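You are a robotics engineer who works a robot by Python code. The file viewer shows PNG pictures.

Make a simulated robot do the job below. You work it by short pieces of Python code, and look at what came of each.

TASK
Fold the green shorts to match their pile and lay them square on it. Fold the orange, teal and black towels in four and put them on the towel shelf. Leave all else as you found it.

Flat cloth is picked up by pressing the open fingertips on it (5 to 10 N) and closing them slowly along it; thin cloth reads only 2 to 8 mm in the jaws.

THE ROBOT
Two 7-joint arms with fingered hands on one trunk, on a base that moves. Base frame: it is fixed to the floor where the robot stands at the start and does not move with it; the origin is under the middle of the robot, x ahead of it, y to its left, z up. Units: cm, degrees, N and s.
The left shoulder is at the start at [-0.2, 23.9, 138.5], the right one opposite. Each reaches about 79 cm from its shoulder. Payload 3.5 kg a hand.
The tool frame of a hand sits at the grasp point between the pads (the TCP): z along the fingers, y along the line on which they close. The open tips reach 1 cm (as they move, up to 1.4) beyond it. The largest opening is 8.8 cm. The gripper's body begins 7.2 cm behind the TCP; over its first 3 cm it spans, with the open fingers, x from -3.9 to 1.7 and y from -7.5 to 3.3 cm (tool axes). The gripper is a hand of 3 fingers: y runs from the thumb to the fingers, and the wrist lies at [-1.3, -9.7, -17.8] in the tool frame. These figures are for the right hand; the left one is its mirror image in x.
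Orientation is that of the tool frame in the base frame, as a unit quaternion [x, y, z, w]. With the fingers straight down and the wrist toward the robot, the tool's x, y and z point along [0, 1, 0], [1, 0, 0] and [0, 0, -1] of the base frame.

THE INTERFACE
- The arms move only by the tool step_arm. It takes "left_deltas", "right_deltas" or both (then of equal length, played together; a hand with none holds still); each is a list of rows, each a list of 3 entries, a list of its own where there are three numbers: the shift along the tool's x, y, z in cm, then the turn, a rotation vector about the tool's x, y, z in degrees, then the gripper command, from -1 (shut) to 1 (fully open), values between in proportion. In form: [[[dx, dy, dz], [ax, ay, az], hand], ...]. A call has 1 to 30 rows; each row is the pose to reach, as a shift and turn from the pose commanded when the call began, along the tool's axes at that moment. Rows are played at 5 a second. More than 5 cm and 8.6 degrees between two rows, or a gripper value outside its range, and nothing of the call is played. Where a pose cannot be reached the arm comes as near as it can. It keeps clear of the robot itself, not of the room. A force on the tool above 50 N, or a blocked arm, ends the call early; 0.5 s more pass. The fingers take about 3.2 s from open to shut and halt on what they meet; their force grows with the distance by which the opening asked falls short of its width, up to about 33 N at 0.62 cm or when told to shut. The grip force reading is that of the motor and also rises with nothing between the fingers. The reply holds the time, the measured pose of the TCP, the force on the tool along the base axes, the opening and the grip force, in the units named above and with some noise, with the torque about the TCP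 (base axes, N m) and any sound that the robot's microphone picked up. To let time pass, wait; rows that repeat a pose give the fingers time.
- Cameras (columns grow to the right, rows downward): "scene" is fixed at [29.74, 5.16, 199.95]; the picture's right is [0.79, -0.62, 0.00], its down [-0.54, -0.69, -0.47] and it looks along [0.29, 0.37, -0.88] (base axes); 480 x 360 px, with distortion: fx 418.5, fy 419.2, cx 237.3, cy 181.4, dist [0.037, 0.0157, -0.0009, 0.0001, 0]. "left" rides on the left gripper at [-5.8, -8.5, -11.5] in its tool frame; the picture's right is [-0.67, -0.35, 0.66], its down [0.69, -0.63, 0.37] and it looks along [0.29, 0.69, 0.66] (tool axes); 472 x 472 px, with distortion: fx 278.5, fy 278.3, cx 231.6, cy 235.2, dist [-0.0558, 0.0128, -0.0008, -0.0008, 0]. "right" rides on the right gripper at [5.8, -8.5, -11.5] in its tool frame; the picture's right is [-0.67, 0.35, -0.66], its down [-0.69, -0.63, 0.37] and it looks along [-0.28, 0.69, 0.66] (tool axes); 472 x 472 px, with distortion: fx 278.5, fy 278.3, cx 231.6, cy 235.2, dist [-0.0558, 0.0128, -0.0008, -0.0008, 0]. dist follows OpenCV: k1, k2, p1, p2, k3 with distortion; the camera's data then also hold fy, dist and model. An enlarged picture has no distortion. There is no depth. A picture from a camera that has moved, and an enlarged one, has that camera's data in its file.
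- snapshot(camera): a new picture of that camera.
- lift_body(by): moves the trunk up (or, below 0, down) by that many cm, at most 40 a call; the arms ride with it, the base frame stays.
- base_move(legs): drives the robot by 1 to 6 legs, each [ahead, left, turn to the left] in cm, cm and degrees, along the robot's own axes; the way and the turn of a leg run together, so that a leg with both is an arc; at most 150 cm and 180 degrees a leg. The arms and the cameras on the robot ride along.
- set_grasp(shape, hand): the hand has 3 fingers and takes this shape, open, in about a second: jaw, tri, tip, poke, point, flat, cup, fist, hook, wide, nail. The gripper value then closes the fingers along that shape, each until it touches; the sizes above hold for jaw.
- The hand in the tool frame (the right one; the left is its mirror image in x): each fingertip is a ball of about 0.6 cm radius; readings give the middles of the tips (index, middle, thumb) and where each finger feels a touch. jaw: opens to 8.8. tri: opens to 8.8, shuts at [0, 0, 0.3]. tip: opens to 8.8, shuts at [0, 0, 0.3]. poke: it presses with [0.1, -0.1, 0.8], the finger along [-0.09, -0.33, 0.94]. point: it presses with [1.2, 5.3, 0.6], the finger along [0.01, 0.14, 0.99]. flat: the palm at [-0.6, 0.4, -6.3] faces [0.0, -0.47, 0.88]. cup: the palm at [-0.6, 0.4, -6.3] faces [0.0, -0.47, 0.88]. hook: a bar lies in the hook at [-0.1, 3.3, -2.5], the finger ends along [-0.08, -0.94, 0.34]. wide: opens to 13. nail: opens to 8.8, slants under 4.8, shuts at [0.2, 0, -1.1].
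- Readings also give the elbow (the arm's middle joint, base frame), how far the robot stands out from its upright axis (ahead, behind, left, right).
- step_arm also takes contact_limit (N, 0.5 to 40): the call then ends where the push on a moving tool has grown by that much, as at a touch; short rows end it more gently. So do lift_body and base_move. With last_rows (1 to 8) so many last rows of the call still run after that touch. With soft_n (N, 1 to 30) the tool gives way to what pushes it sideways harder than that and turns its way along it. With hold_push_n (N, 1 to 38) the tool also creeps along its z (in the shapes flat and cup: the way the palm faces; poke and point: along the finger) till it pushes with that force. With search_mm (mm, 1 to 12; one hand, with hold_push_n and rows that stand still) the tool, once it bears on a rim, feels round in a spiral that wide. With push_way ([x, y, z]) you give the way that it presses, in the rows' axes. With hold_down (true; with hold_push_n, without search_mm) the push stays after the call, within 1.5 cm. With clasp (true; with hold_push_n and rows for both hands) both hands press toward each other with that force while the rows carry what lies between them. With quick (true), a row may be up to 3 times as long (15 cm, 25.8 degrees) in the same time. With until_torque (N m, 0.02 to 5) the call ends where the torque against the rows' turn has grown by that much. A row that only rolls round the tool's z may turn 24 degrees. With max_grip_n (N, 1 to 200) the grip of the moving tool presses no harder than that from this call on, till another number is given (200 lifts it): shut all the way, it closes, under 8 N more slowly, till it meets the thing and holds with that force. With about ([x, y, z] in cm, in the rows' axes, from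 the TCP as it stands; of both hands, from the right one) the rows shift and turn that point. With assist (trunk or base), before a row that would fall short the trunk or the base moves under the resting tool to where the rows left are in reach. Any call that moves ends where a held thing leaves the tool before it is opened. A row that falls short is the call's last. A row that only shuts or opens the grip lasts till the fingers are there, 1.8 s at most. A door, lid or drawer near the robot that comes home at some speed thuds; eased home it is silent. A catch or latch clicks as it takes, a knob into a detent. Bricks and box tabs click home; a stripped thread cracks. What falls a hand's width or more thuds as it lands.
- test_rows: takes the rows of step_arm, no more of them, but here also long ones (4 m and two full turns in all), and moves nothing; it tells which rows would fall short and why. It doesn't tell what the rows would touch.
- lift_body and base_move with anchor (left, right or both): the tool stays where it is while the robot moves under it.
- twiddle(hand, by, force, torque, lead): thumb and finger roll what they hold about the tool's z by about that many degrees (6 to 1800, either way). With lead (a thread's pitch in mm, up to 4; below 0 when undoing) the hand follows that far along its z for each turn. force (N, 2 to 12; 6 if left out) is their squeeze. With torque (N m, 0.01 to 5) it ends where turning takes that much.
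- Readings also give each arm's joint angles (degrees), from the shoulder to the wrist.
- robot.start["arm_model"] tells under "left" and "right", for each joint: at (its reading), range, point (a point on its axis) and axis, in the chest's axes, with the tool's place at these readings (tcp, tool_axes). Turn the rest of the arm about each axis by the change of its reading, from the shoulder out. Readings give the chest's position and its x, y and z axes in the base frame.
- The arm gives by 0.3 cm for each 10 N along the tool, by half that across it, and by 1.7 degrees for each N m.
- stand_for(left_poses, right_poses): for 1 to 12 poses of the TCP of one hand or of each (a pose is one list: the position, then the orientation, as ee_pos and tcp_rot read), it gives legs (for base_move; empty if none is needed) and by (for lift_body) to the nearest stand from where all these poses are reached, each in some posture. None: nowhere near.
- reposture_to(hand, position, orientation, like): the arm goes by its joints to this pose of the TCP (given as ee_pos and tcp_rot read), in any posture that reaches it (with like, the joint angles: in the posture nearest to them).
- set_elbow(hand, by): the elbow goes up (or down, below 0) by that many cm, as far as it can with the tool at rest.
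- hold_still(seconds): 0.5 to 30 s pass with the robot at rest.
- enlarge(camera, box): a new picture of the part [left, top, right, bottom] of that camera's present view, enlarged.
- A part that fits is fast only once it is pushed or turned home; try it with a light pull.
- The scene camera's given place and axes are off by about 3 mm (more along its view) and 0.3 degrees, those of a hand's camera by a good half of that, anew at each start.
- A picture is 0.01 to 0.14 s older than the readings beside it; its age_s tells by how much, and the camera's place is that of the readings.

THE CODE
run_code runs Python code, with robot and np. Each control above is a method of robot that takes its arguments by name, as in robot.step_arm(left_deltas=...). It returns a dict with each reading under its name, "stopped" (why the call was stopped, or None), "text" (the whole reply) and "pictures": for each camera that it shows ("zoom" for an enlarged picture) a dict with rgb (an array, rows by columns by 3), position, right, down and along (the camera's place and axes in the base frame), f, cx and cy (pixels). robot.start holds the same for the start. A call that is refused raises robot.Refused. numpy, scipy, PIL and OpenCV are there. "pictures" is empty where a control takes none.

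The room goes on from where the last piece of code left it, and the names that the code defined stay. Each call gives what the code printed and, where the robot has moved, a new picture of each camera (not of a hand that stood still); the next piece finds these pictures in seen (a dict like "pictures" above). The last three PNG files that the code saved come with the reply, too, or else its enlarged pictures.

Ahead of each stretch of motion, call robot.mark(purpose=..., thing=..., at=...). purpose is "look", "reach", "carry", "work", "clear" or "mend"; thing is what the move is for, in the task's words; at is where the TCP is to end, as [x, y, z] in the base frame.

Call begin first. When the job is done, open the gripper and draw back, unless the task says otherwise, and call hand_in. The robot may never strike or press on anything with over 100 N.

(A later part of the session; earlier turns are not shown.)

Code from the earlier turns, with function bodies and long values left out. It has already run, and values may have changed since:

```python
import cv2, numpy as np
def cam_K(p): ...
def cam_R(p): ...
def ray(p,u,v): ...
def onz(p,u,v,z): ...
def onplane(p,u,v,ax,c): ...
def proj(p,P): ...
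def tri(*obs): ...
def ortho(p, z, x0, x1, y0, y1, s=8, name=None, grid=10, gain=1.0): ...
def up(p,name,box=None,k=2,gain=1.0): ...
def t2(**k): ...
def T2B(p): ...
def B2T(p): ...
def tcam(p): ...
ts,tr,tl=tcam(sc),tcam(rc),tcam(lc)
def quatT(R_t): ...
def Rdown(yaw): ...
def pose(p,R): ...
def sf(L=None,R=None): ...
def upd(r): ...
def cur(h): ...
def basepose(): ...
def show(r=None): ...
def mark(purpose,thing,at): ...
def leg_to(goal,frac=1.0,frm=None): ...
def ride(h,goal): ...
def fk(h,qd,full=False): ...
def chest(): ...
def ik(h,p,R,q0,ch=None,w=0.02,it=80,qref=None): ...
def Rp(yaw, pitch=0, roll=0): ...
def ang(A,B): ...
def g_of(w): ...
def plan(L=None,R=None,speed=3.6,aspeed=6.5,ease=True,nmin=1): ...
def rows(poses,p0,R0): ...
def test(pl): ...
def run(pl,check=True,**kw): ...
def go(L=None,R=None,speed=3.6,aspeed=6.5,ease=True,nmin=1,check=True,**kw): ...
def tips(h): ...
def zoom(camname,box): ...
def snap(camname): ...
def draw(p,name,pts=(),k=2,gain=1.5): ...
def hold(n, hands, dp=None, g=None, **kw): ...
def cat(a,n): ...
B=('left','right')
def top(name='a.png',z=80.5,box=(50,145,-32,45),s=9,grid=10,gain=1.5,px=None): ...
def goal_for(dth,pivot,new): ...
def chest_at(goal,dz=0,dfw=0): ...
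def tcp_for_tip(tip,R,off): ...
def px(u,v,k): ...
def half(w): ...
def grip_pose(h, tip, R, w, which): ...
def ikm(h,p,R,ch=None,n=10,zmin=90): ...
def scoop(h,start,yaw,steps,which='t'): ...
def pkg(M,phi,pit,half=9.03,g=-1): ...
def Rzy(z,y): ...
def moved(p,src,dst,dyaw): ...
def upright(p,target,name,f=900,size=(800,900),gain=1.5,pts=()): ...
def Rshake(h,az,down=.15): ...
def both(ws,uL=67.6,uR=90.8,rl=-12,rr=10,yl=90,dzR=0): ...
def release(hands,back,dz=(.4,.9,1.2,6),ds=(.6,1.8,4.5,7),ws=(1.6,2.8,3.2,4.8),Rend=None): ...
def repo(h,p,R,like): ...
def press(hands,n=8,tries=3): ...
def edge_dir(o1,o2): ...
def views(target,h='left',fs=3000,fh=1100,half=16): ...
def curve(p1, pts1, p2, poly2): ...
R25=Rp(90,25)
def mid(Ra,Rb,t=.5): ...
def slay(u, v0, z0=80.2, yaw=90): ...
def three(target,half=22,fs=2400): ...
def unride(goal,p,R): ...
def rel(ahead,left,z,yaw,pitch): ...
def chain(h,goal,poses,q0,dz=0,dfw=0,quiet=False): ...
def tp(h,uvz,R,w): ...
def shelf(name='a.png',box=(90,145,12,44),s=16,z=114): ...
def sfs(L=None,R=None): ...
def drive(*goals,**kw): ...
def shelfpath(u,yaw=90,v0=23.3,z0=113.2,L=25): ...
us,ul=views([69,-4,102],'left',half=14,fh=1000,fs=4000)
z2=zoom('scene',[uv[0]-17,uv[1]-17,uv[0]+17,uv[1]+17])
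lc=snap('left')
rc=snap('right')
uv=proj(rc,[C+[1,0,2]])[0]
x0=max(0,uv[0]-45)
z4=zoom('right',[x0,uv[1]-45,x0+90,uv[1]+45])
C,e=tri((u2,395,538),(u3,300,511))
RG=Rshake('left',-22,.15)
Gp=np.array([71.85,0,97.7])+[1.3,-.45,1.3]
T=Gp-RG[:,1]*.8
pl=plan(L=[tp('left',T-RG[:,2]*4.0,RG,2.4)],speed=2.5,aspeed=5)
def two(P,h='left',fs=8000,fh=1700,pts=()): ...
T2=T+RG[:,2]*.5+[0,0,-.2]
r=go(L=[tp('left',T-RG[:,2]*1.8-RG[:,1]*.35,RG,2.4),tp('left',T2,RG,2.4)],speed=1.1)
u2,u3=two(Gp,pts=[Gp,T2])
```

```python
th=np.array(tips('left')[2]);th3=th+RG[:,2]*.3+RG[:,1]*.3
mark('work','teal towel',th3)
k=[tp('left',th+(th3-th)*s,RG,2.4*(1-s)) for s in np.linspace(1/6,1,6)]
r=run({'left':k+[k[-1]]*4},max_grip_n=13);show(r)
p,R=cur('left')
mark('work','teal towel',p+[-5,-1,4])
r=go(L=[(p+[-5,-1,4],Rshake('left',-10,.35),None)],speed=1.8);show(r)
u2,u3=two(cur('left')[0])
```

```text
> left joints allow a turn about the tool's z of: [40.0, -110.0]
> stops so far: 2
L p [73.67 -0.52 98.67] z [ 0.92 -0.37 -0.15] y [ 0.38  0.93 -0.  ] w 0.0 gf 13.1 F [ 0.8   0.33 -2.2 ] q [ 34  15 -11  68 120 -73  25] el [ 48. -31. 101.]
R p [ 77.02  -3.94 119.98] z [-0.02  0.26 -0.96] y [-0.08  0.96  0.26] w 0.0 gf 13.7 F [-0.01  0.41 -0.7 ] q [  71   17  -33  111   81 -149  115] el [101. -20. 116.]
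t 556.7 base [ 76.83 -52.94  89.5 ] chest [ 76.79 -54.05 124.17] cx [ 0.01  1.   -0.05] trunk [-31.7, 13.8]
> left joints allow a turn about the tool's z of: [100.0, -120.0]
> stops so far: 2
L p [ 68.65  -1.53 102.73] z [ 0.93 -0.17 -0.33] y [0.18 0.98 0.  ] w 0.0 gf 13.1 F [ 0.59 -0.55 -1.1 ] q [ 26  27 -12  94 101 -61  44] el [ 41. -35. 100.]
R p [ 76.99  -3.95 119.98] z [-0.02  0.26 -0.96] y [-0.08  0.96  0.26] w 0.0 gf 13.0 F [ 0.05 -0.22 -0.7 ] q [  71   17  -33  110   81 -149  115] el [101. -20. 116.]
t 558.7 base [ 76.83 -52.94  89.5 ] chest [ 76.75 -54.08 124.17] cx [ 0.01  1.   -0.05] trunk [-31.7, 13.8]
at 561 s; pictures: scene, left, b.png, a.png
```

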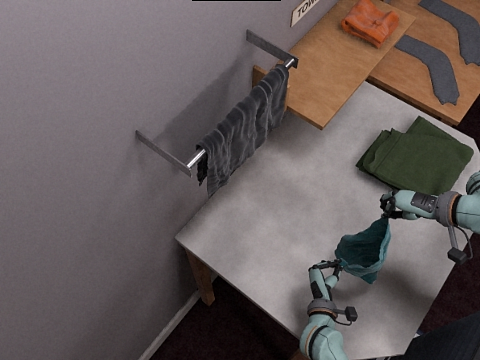

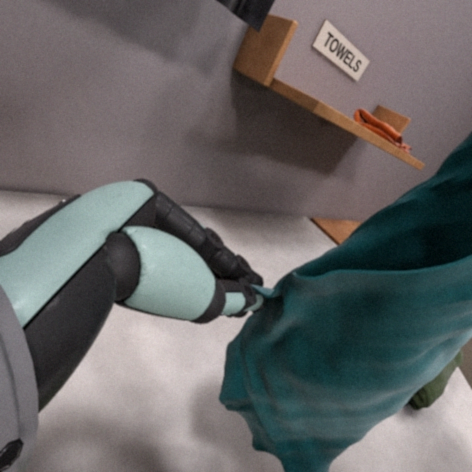

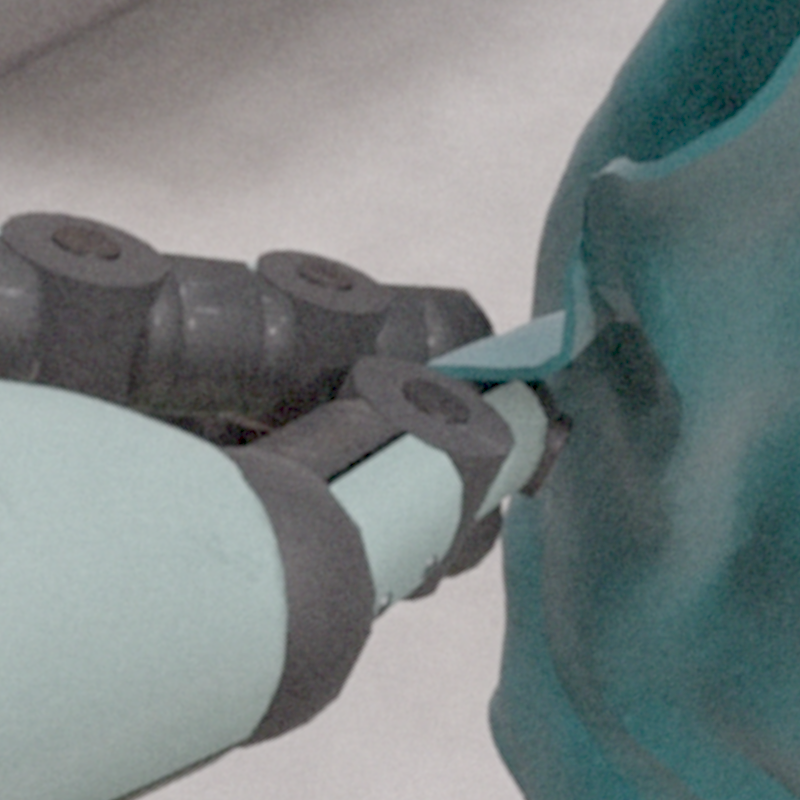

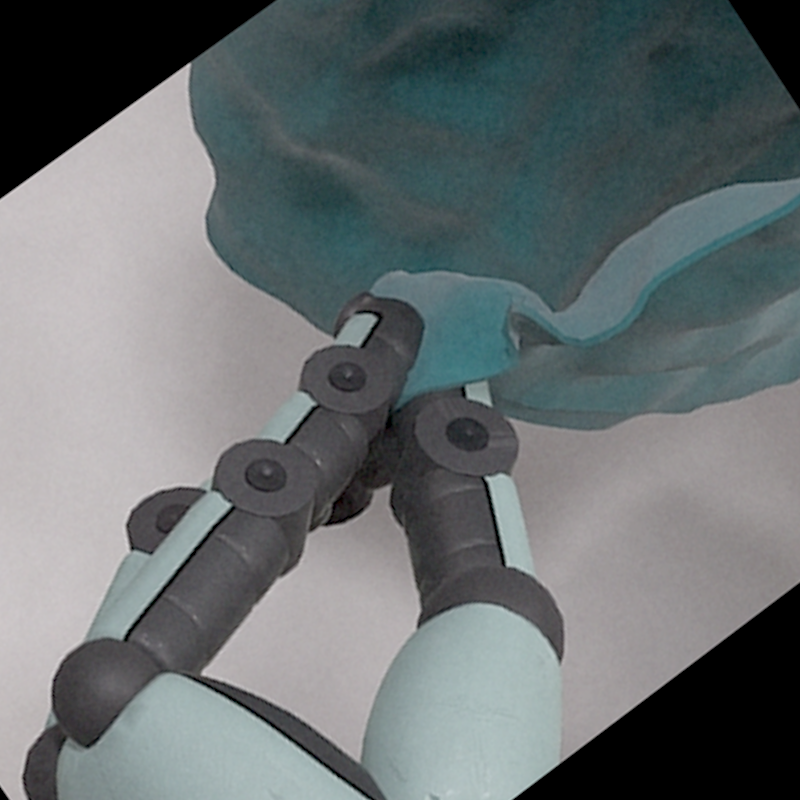

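```python
v=-8;RL=cur('left')[1]
mark('work','teal towel',[64,v,111])
pl=plan(L=[([59,-5,107],mid(RL,R25),None),([52.3,v,110],R25,None)],R=[([76,-6,116],Rp(92,20),None),([74.3,v,110],R25,None)],aspeed=6)
print(test(pl),[round(float(np.linalg.norm(a[0]-b_[0])),1) for a,b_ in zip(pl['left'],pl['right'])])
r=run(pl);show(r)
robot.hold_still(seconds=0.6)
us,lc,rc=three([64,v,100])
```

```text
every row is in reach [19.2, 18.9, 18.7, 18.7, 18.8, 19.0, 19.3, 19.6, 20.0, 20.4, 20.9, 21.4, 21.8, 22.0]
> left joints allow a turn about the tool's z of: [310.0, -80.0]
> right joints allow a turn about the tool's z of: [30.0, -340.0]
> stops so far: 2
L p [ 52.34  -8.08 110.06] z [-0.    0.42 -0.91] y [-0.    0.91  0.42] w 0.0 gf 12.6 F [-0.19 -1.7   1.3 ] q [  24   55  -14  141   53 -102   84] el [ 30. -38. 109.]
R p [ 74.32  -8.1  110.08] z [-0.    0.42 -0.91] y [0.   0.91 0.42] w 0.0 gf 12.3 F [0.11 0.49 1.  ] q [  61   16  -55  119   58 -145  128] el [102. -22. 110.]
t 564.4 base [ 76.83 -52.94  89.5 ] chest [ 76.71 -54.16 124.17] cx [ 0.01  1.   -0.05] trunk [-31.7, 13.8]
at 565 s; pictures: scene, right, left, a.png, b.png, c.png
```

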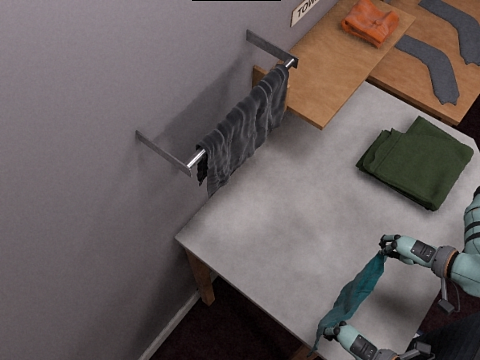

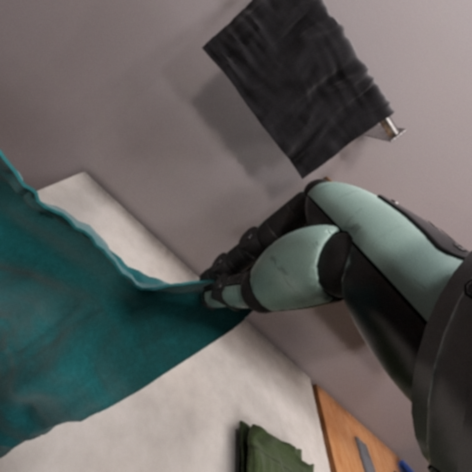

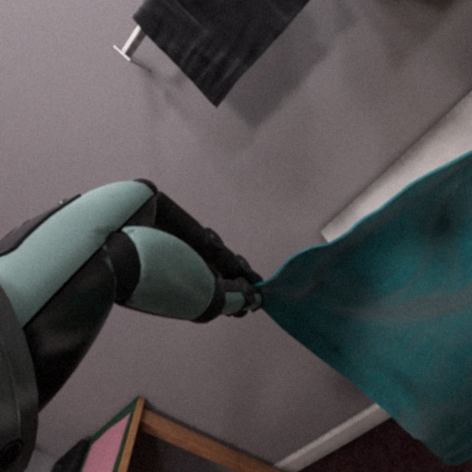

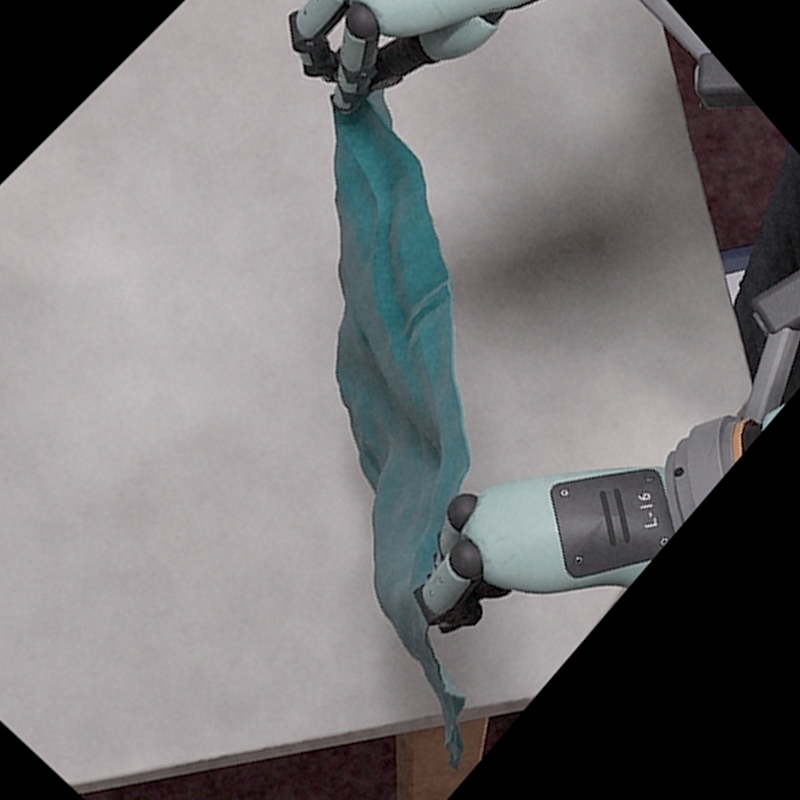

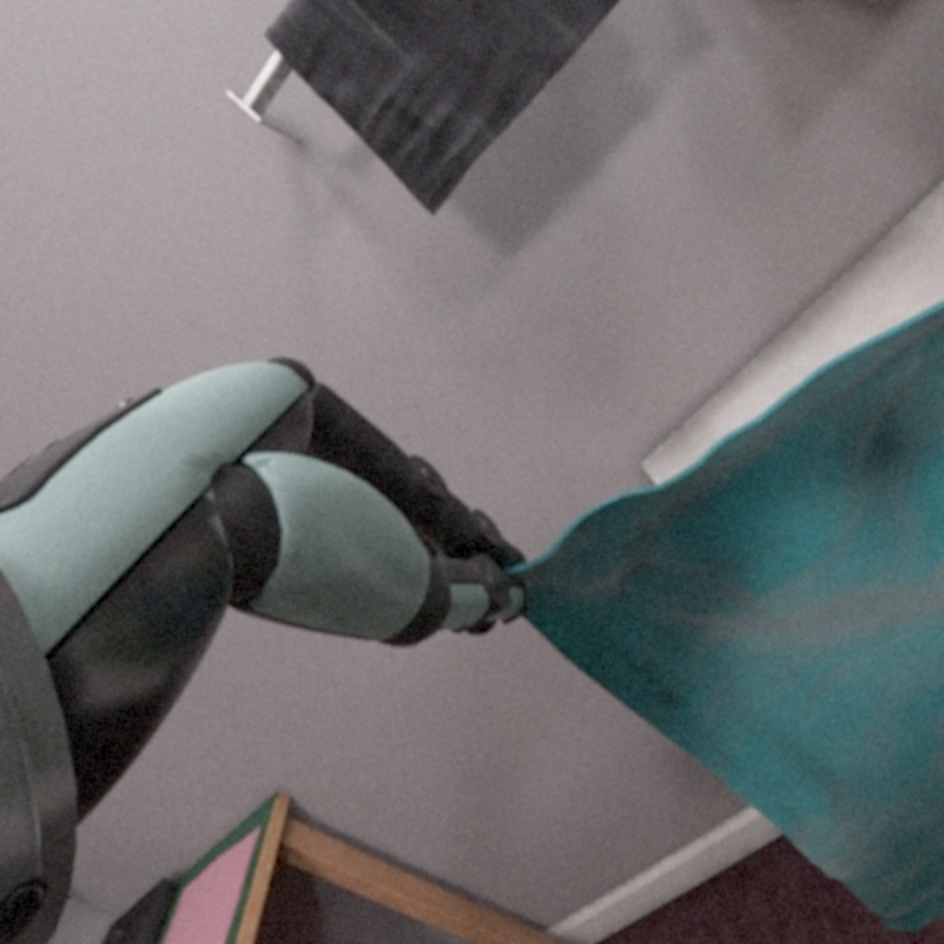

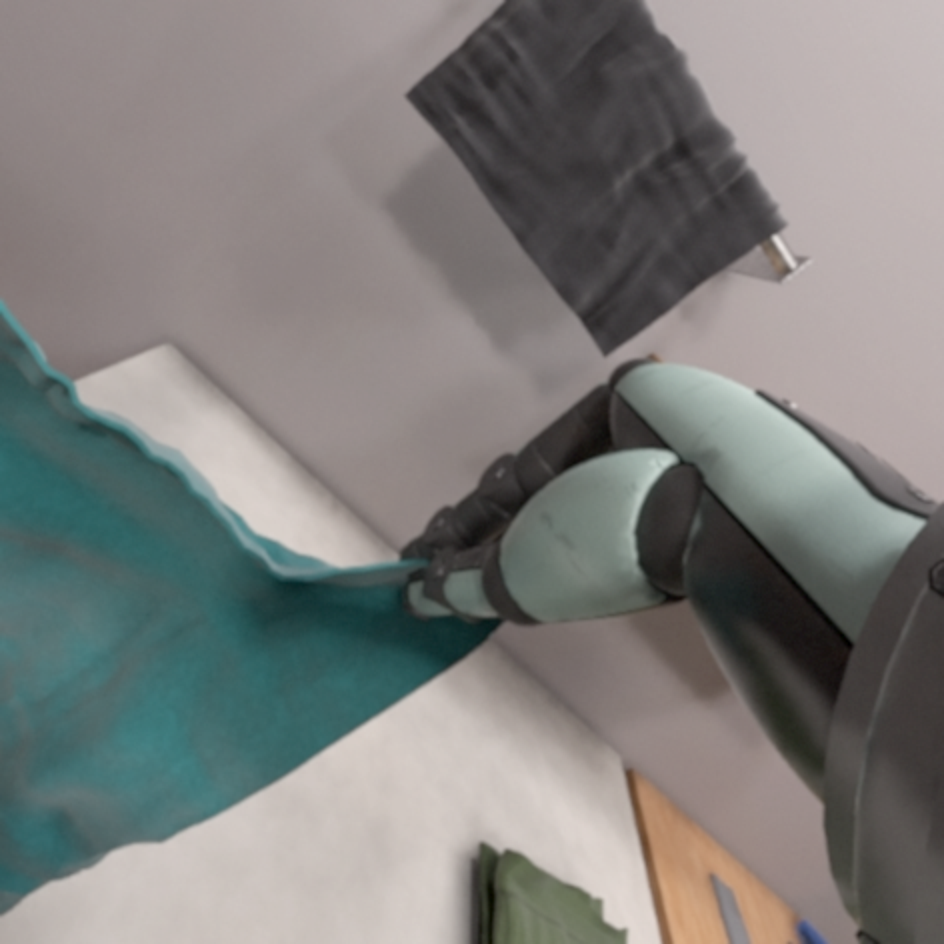

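```python
uL,uR=51.9,75.6
mark('work','teal towel',[64,12,90])
r=go(L=[([uL,-9.5,109],R25,None)],R=[([uR,-9.5,109],R25,None)],speed=1.0);show(r)
us,lc,rc=three([64,v,100])
print([onz(us,455,768,z).round(1) for z in (82,84)])
```

```text
> left joints allow a turn about the tool's z of: [310.0, -80.0]
> right joints allow a turn about the tool's z of: [30.0, -340.0]
> stops so far: 2
L p [ 51.93  -9.48 108.98] z [-0.    0.42 -0.91] y [-0.    0.91  0.42] w 0.0 gf 13.3 F [-0.3  -1.27  0.8 ] q [  19   56  -13  144   51 -100   84] el [ 29. -40. 108.]
R p [ 75.6   -9.46 108.94] z [ 0.    0.42 -0.91] y [-0.    0.91  0.42] w 0.0 gf 13.0 F [0.15 1.51 0.4 ] q [  58   17  -56  123   57 -147  128] el [103. -23. 109.]
t 566.8 base [ 76.83 -52.94  89.5 ] chest [ 76.71 -54.16 124.17] cx [ 0.01  1.   -0.05] trunk [-31.7, 13.8]
[array([50.7, -8.3, 82. ]), array([50.4, -8.2, 84. ])]
at 567 s; pictures: scene, right, left, a.png, b.png, c.png
```

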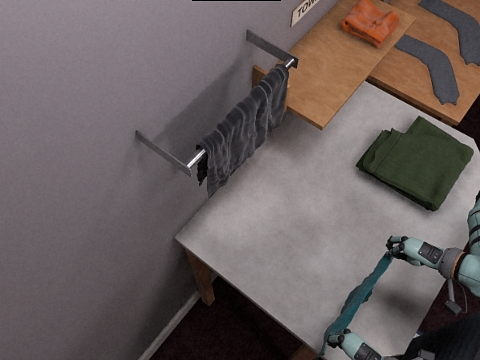

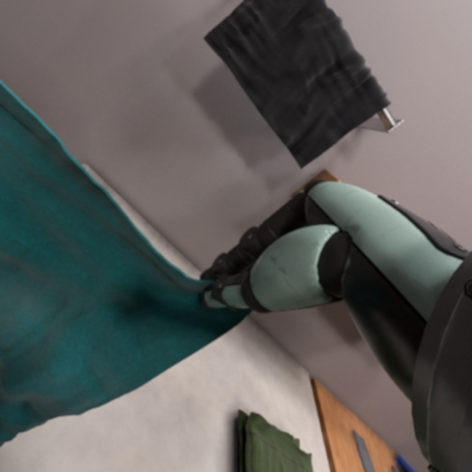

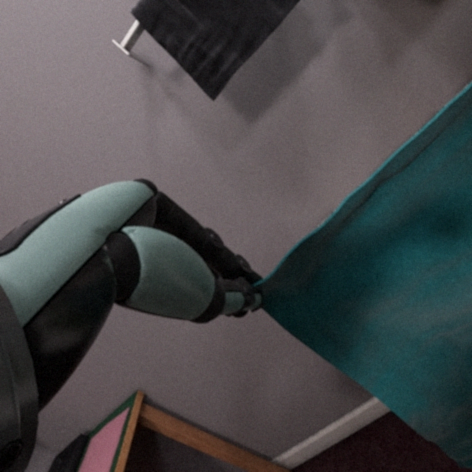

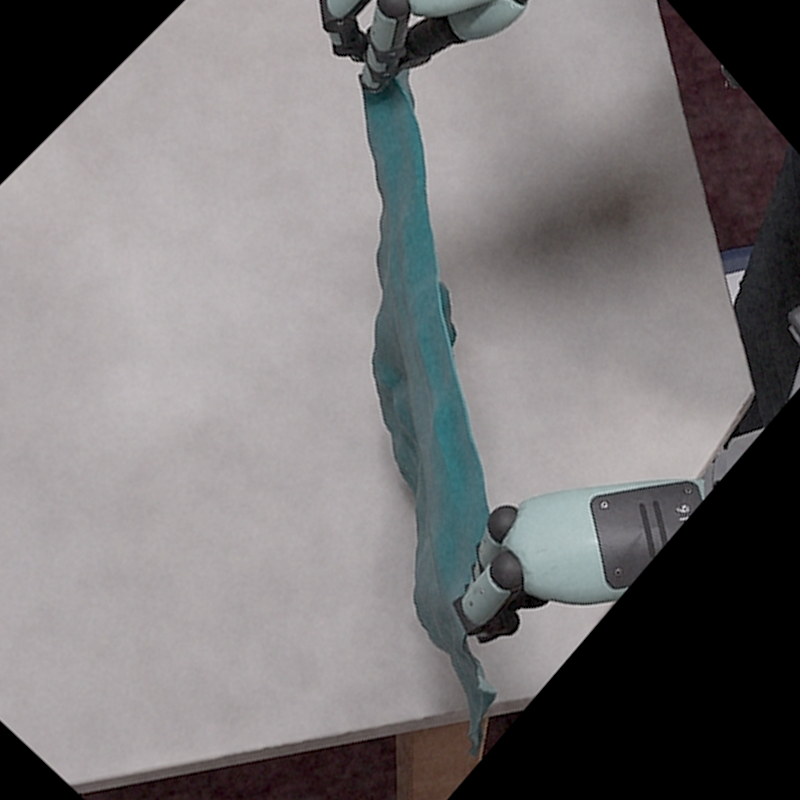

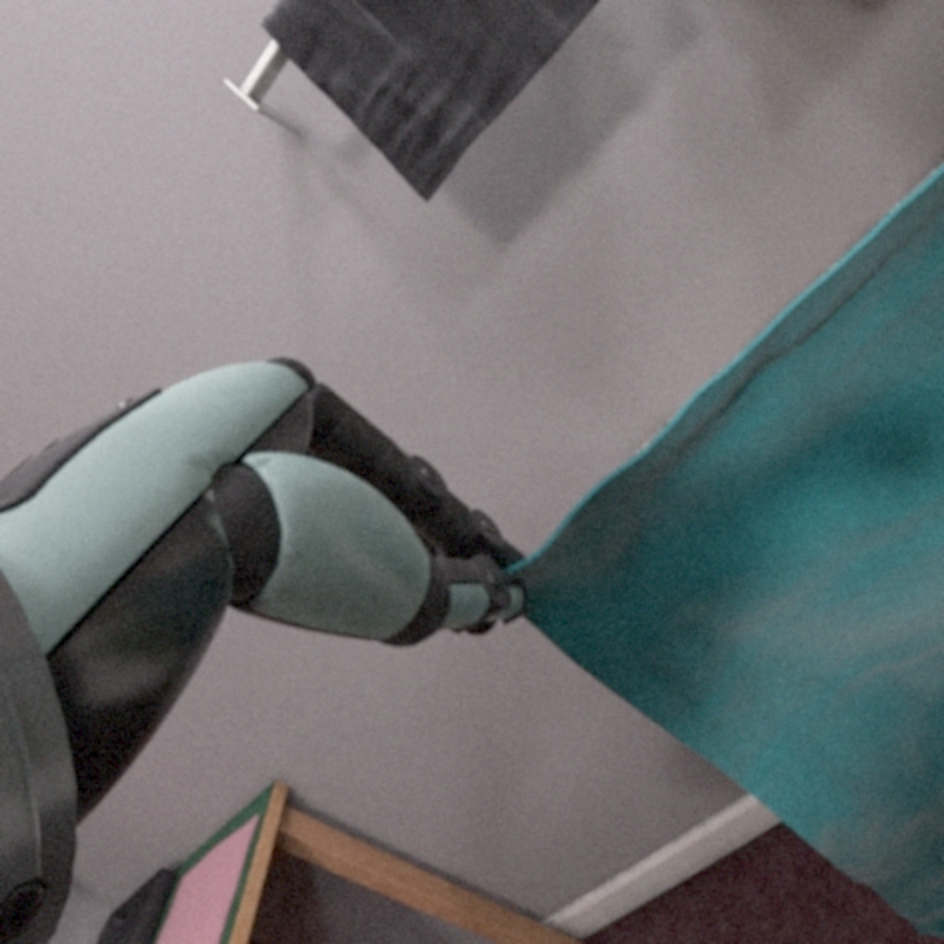

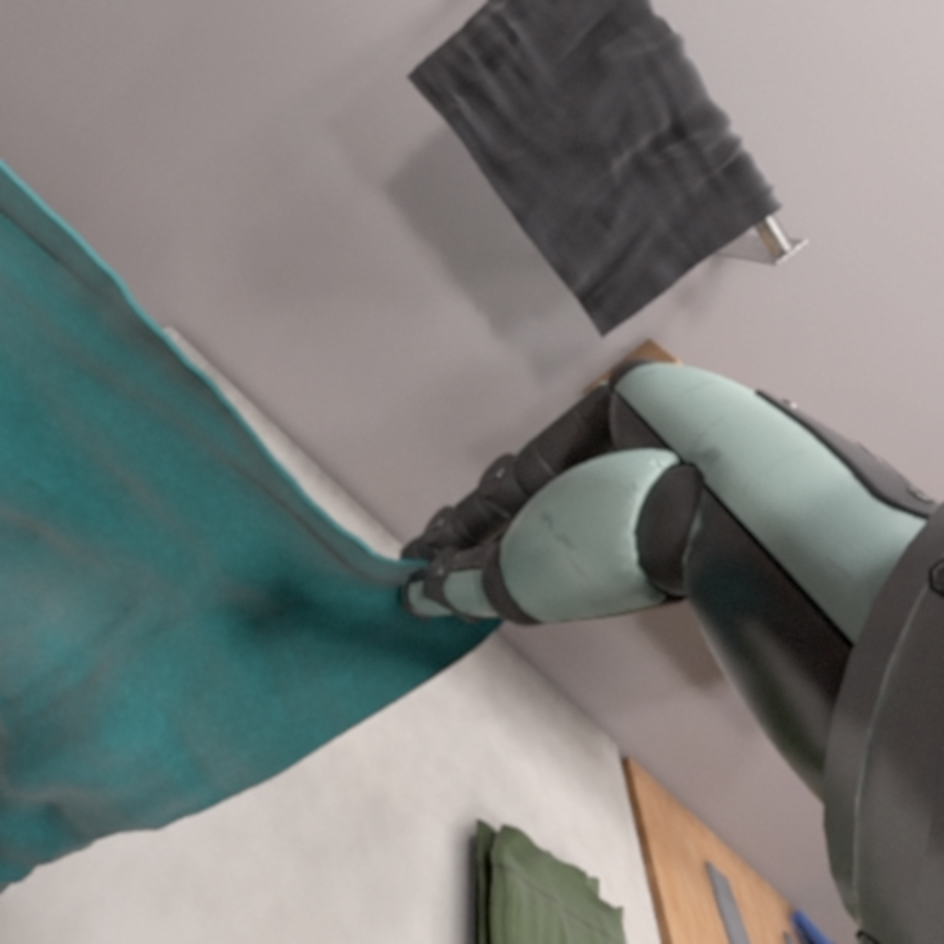

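```python
uL,uR=51.8,75.8
mark('work','teal towel',[64,12,90])
path=[(-8.3,106.7,25),(-3.5,104.8,25),(1.5,101.3,27),(7,95.7,30),(12,90,32)]
pl=plan(L=[([uL,v,z],Rp(90,p),None) for v,z,p in path],R=[([uR,v,z],Rp(90,p),None) for v,z,p in path],speed=1.9)
r=run(pl);show(r)
top('a.png',80.5,box=(42,90,-20,20),s=18,grid=5)
lc=snap('left');draw(lc,'b.png');rc=snap('right');draw(rc,'c.png')
```

```text
> left joints allow a turn about the tool's z of: [120.0, -130.0]
> right joints allow a turn about the tool's z of: [40.0, -100.0]
> stops so far: 2
L p [51.82 11.95 90.01] z [-0.    0.53 -0.85] y [0.   0.85 0.53] w 0.0 gf 12.9 F [ 0.44 -1.64  0.7 ] q [ 33  33 -31  77   2 -38  66] el [ 40. -32. 103.]
R p [75.62 12.06 90.13] z [-0.    0.53 -0.85] y [0.   0.85 0.53] w 0.0 gf 13.0 F [-1.17  0.27  1.2 ] q [ 69  11 -85  55  12 -64 121] el [ 98. -21. 112.]
t 571.3 base [ 76.83 -52.95  89.5 ] chest [ 76.73 -54.03 124.15] cx [ 0.01  1.   -0.05] trunk [-31.7, 13.8]
at 571 s; pictures: scene, right, left, a.png, b.png, c.png
```

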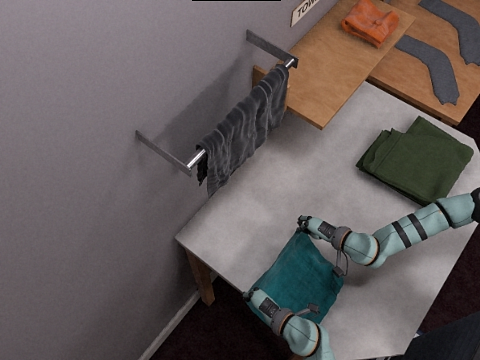

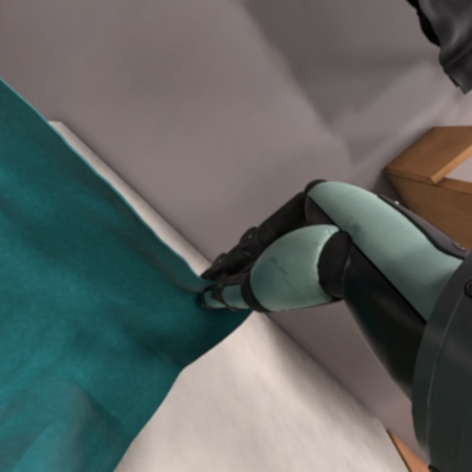

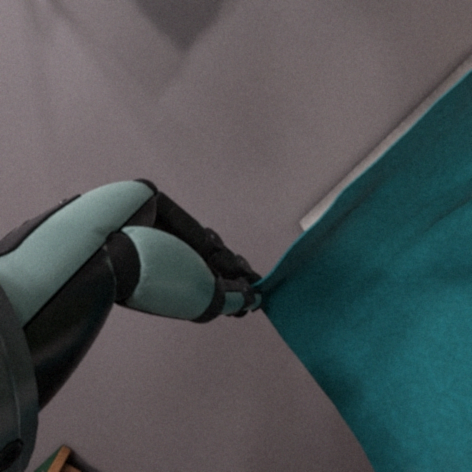

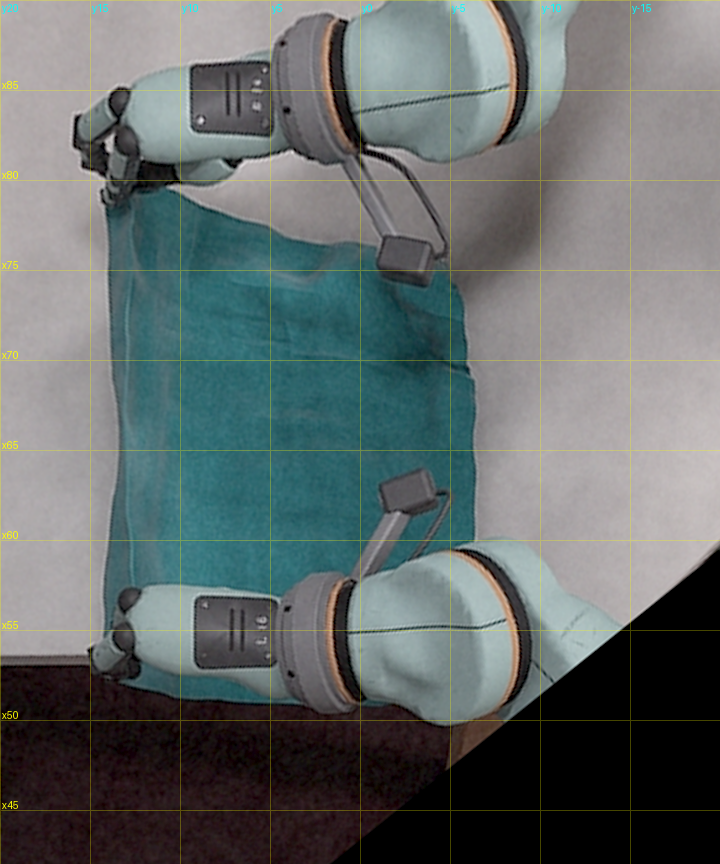

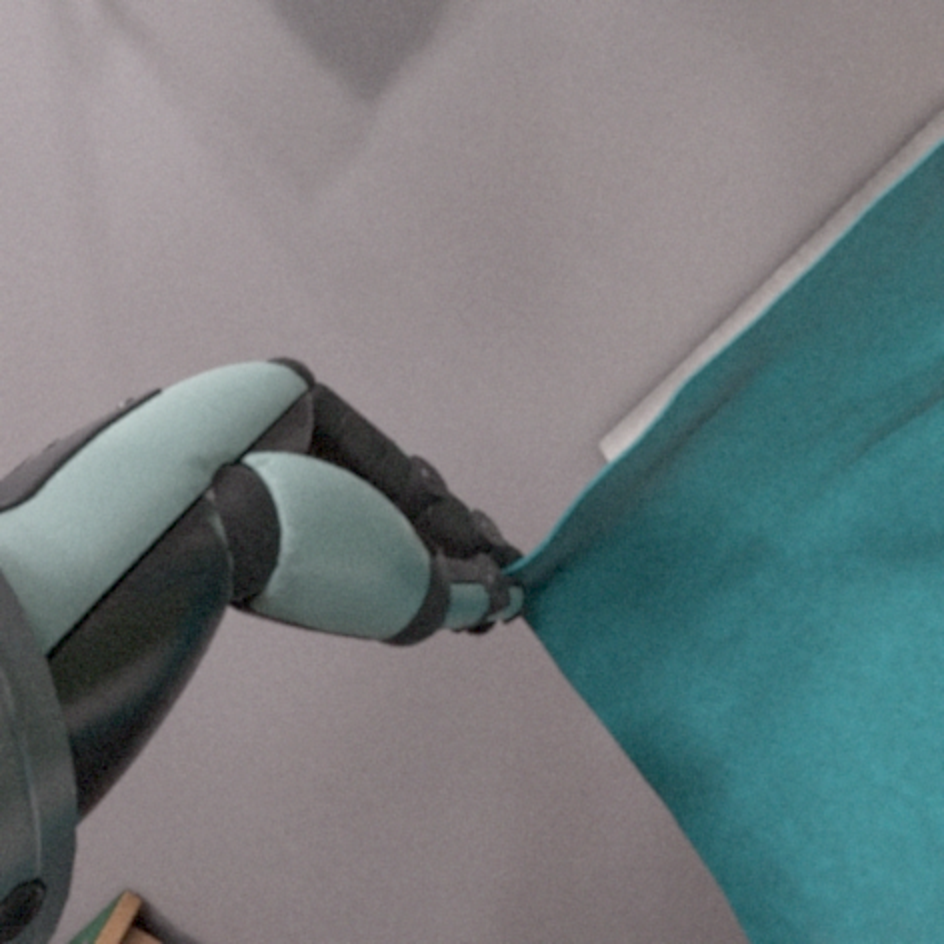

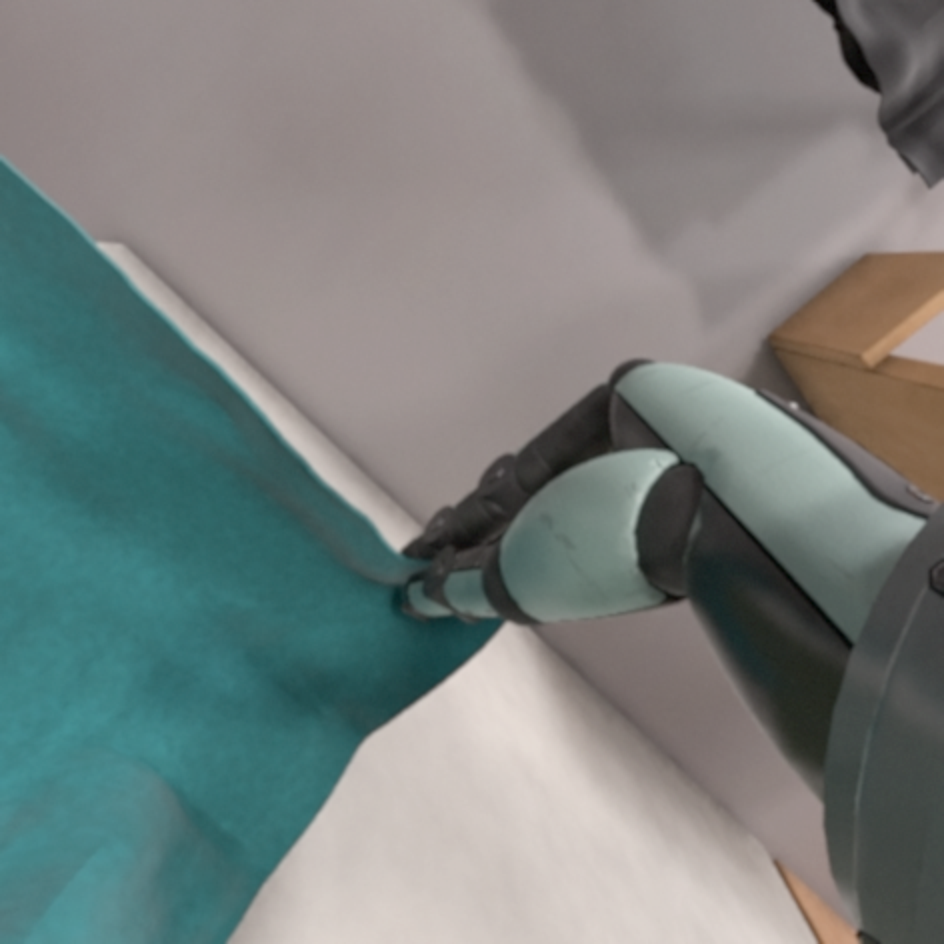

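```python
p=top('a.png',80.5,box=(62,84,-12,10),s=38,grid=5,gain=2)
z=zoom('right',[0,300,200,472]);draw(z,'c.png',k=1.6,gain=1.8)
```

```text
at 571 s; pictures: a.png, c.png
```

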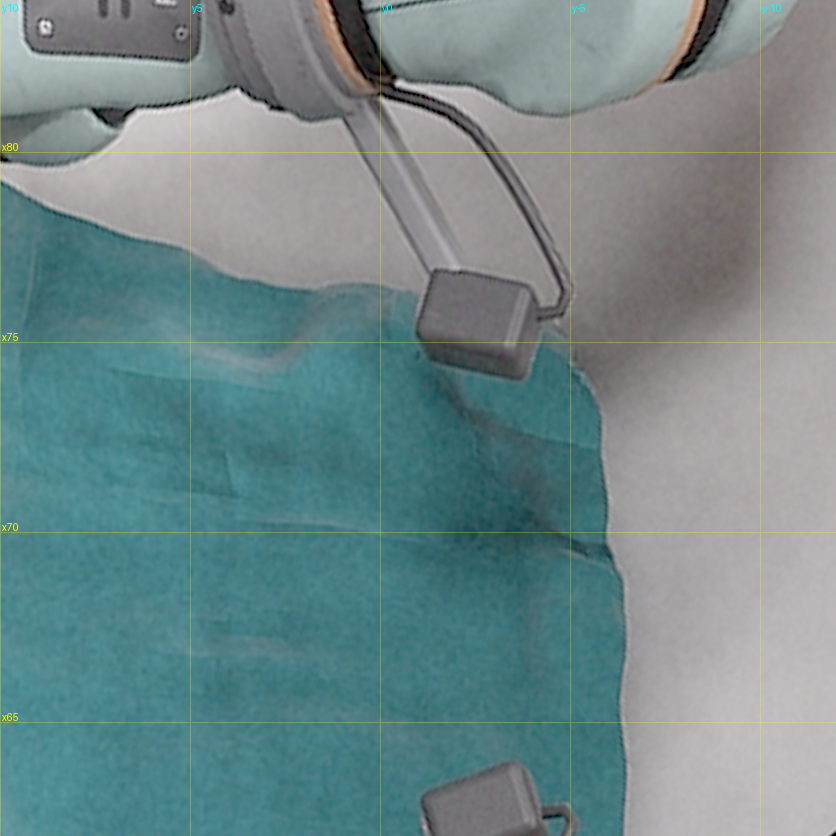

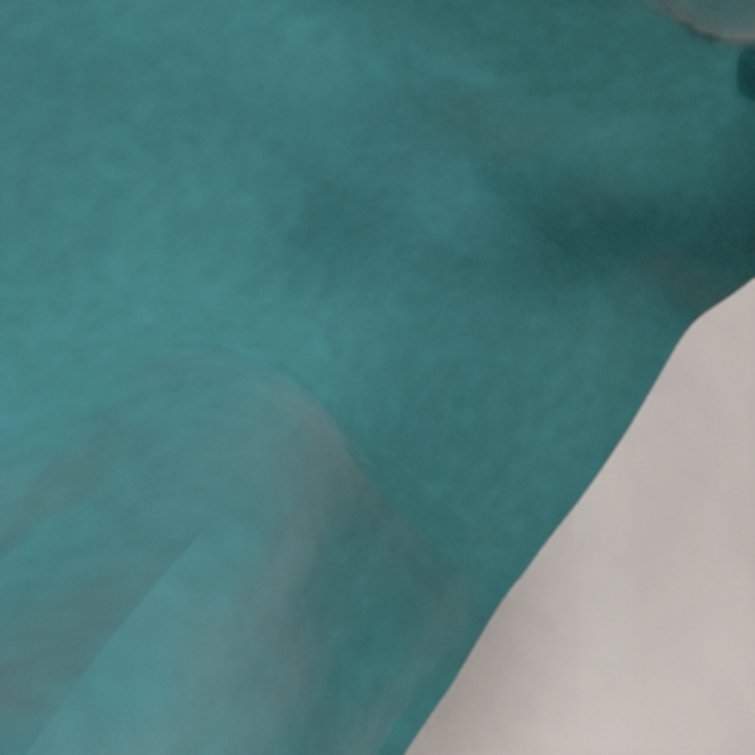

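```python
mark('work','teal towel',[64,-4.6,82.5])
path=[(7,91,31),(2.6,89,31),(-2.5,85.6,33),(-4.6,82.5,36)]
pl=plan(L=[([51.5,v-.4,z],Rp(90,p),None) for v,z,p in path],R=[([75.4,v+.4,z+.2],Rp(90,p),None) for v,z,p in path],speed=1.9)
r=run(pl);show(r)
top('a.png',81,box=(44,86,-16,14),s=22,grid=5,gain=1.8)
lc=snap('left');draw(lc,'b.png');rc=snap('right');draw(rc,'c.png')
```

```text
> left joints allow a turn about the tool's z of: [280.0, -50.0]
> right joints allow a turn about the tool's z of: [60.0, -210.0]
> stops so far: 2
L p [51.52 -5.03 82.4 ] z [-0.    0.59 -0.81] y [0.   0.81 0.59] w 0.0 gf 12.9 F [ 1.64 -1.31  0.4 ] q [ -1  29 -24  99 -32 -32  78] el [ 39. -49.  97.]
R p [75.45 -4.24 82.67] z [-0.    0.59 -0.81] y [0.   0.81 0.59] w 0.0 gf 12.5 F [-2.06 -0.44  0.5 ] q [ 49  14 -88  80   0 -94 137] el [103. -28. 103.]
t 574.1 base [ 76.83 -52.94  89.5 ] chest [ 76.75 -54.19 124.11] cx [ 0.01  1.   -0.05] trunk [-31.7, 13.8]
at 574 s; pictures: scene, right, left, a.png, b.png, c.png
```

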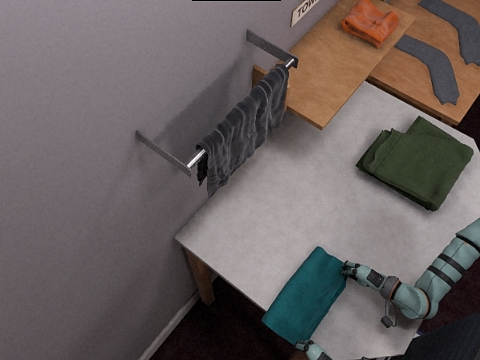

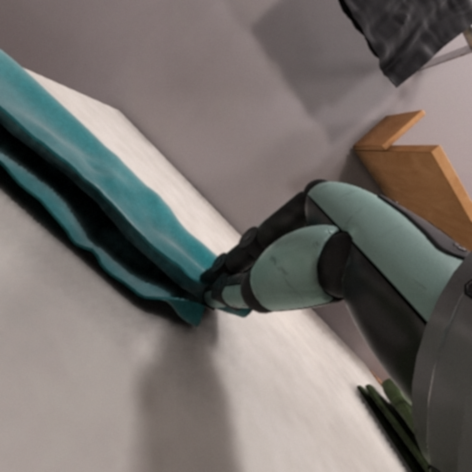

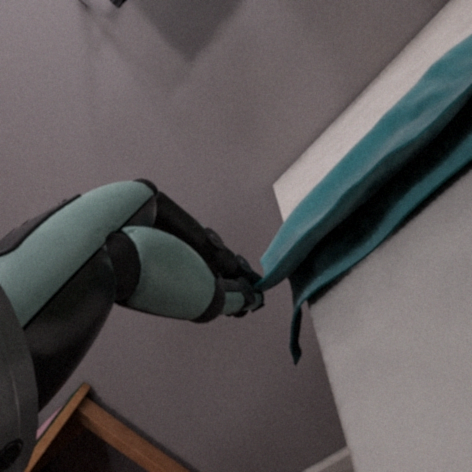

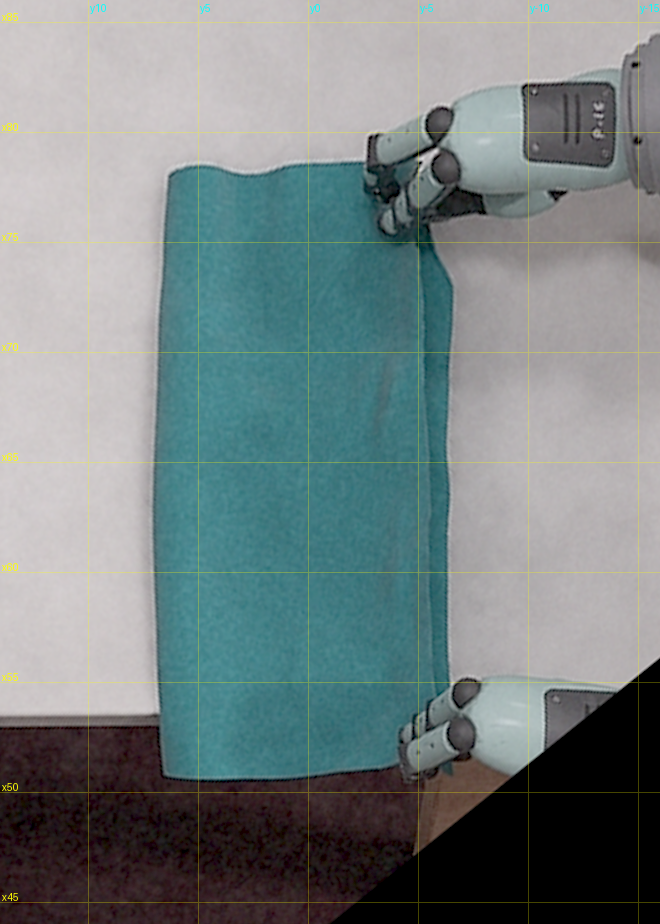

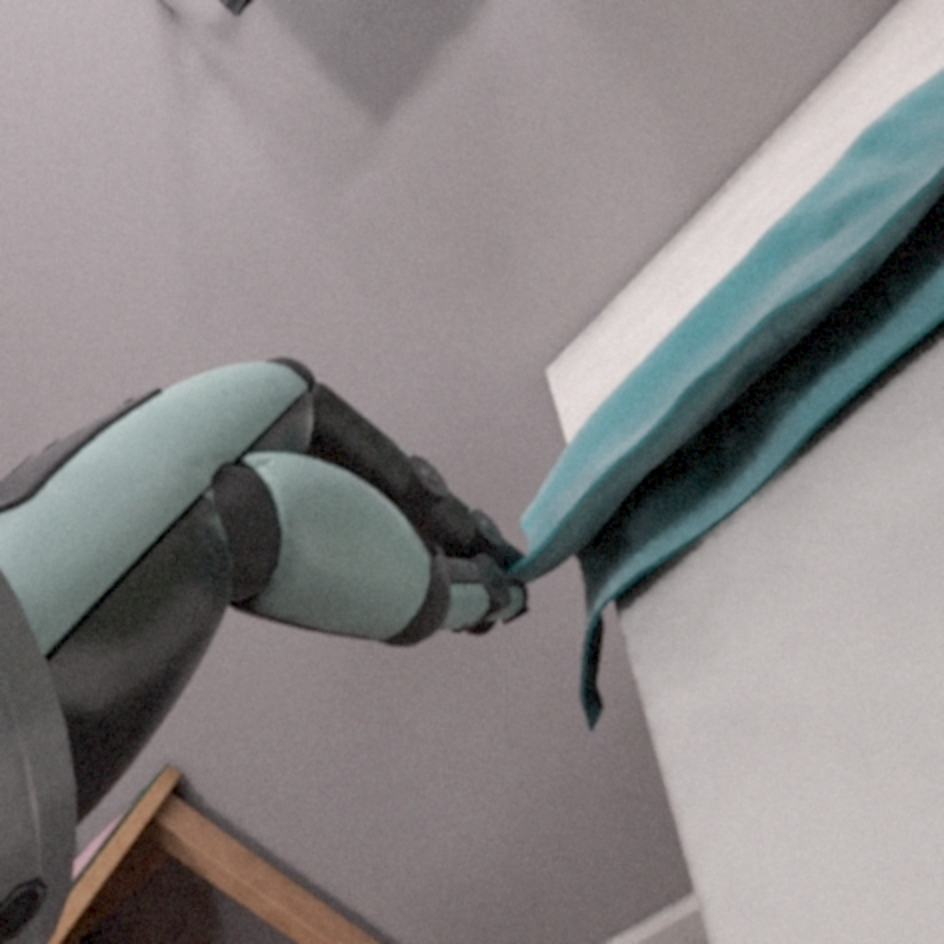

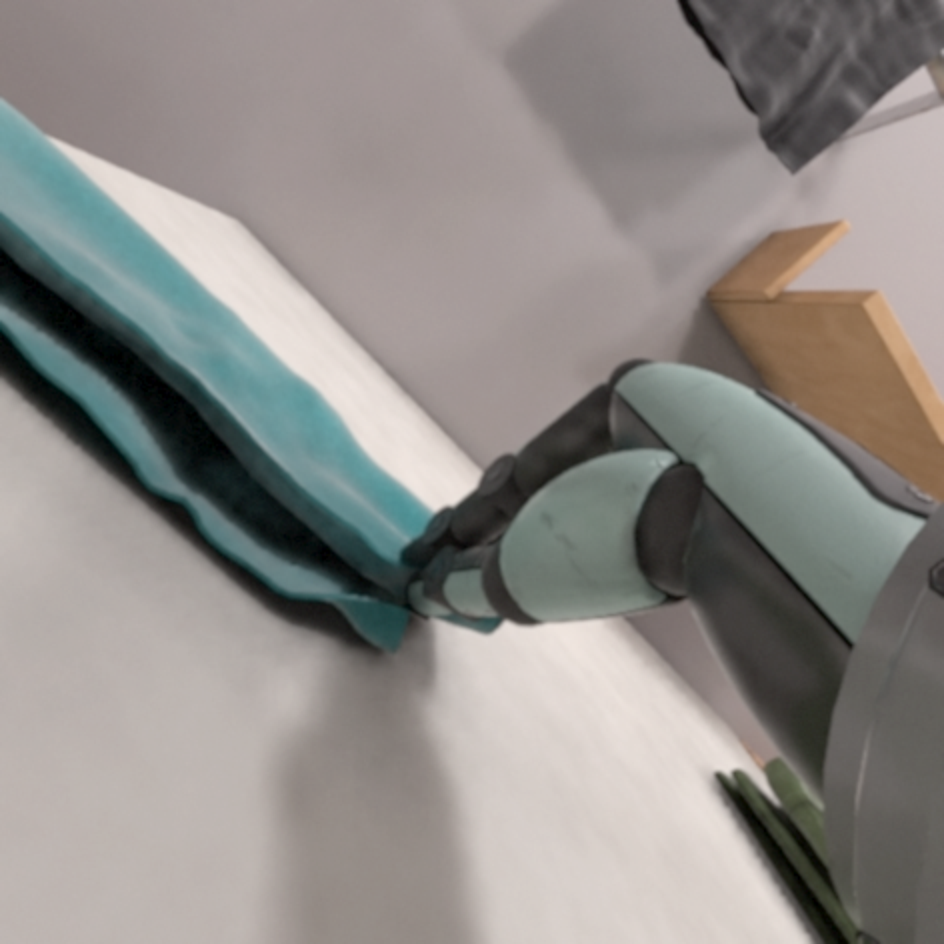

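```python
mark('clear','teal towel',[64,-12,88.5])
r=run(release(B,[0,-1,0]));show(r)
top('a.png',81,box=(44,86,-16,14),s=22,grid=5,gain=1.8)
lc=snap('left');draw(lc,'b.png');rc=snap('right');draw(rc,'c.png')
```

```text
> left joints allow a turn about the tool's z of: [140.0, -50.0]
> right joints allow a turn about the tool's z of: [50.0, -160.0]
> stops so far: 2
L p [ 51.52 -11.97  88.4 ] z [-0.    0.59 -0.81] y [0.   0.81 0.59] w 4.64 gf 0.1 F [-0.36 -1.97  0.6 ] q [-12  36 -24 122 -23 -43  75] el [ 36. -55.  99.]
R p [ 75.54 -11.23  88.6 ] z [ 0.    0.59 -0.81] y [-0.    0.81  0.59] w 4.64 gf 0.0 F [-0.37  0.6   0.8 ] q [  43   18  -84  103    4 -113  132] el [105. -30. 102.]
t 576.3 base [ 76.83 -52.94  89.5 ] chest [ 76.74 -54.24 124.14] cx [ 0.01  1.   -0.05] trunk [-31.7, 13.8]
at 576 s; pictures: scene, right, left, a.png, b.png, c.png
```

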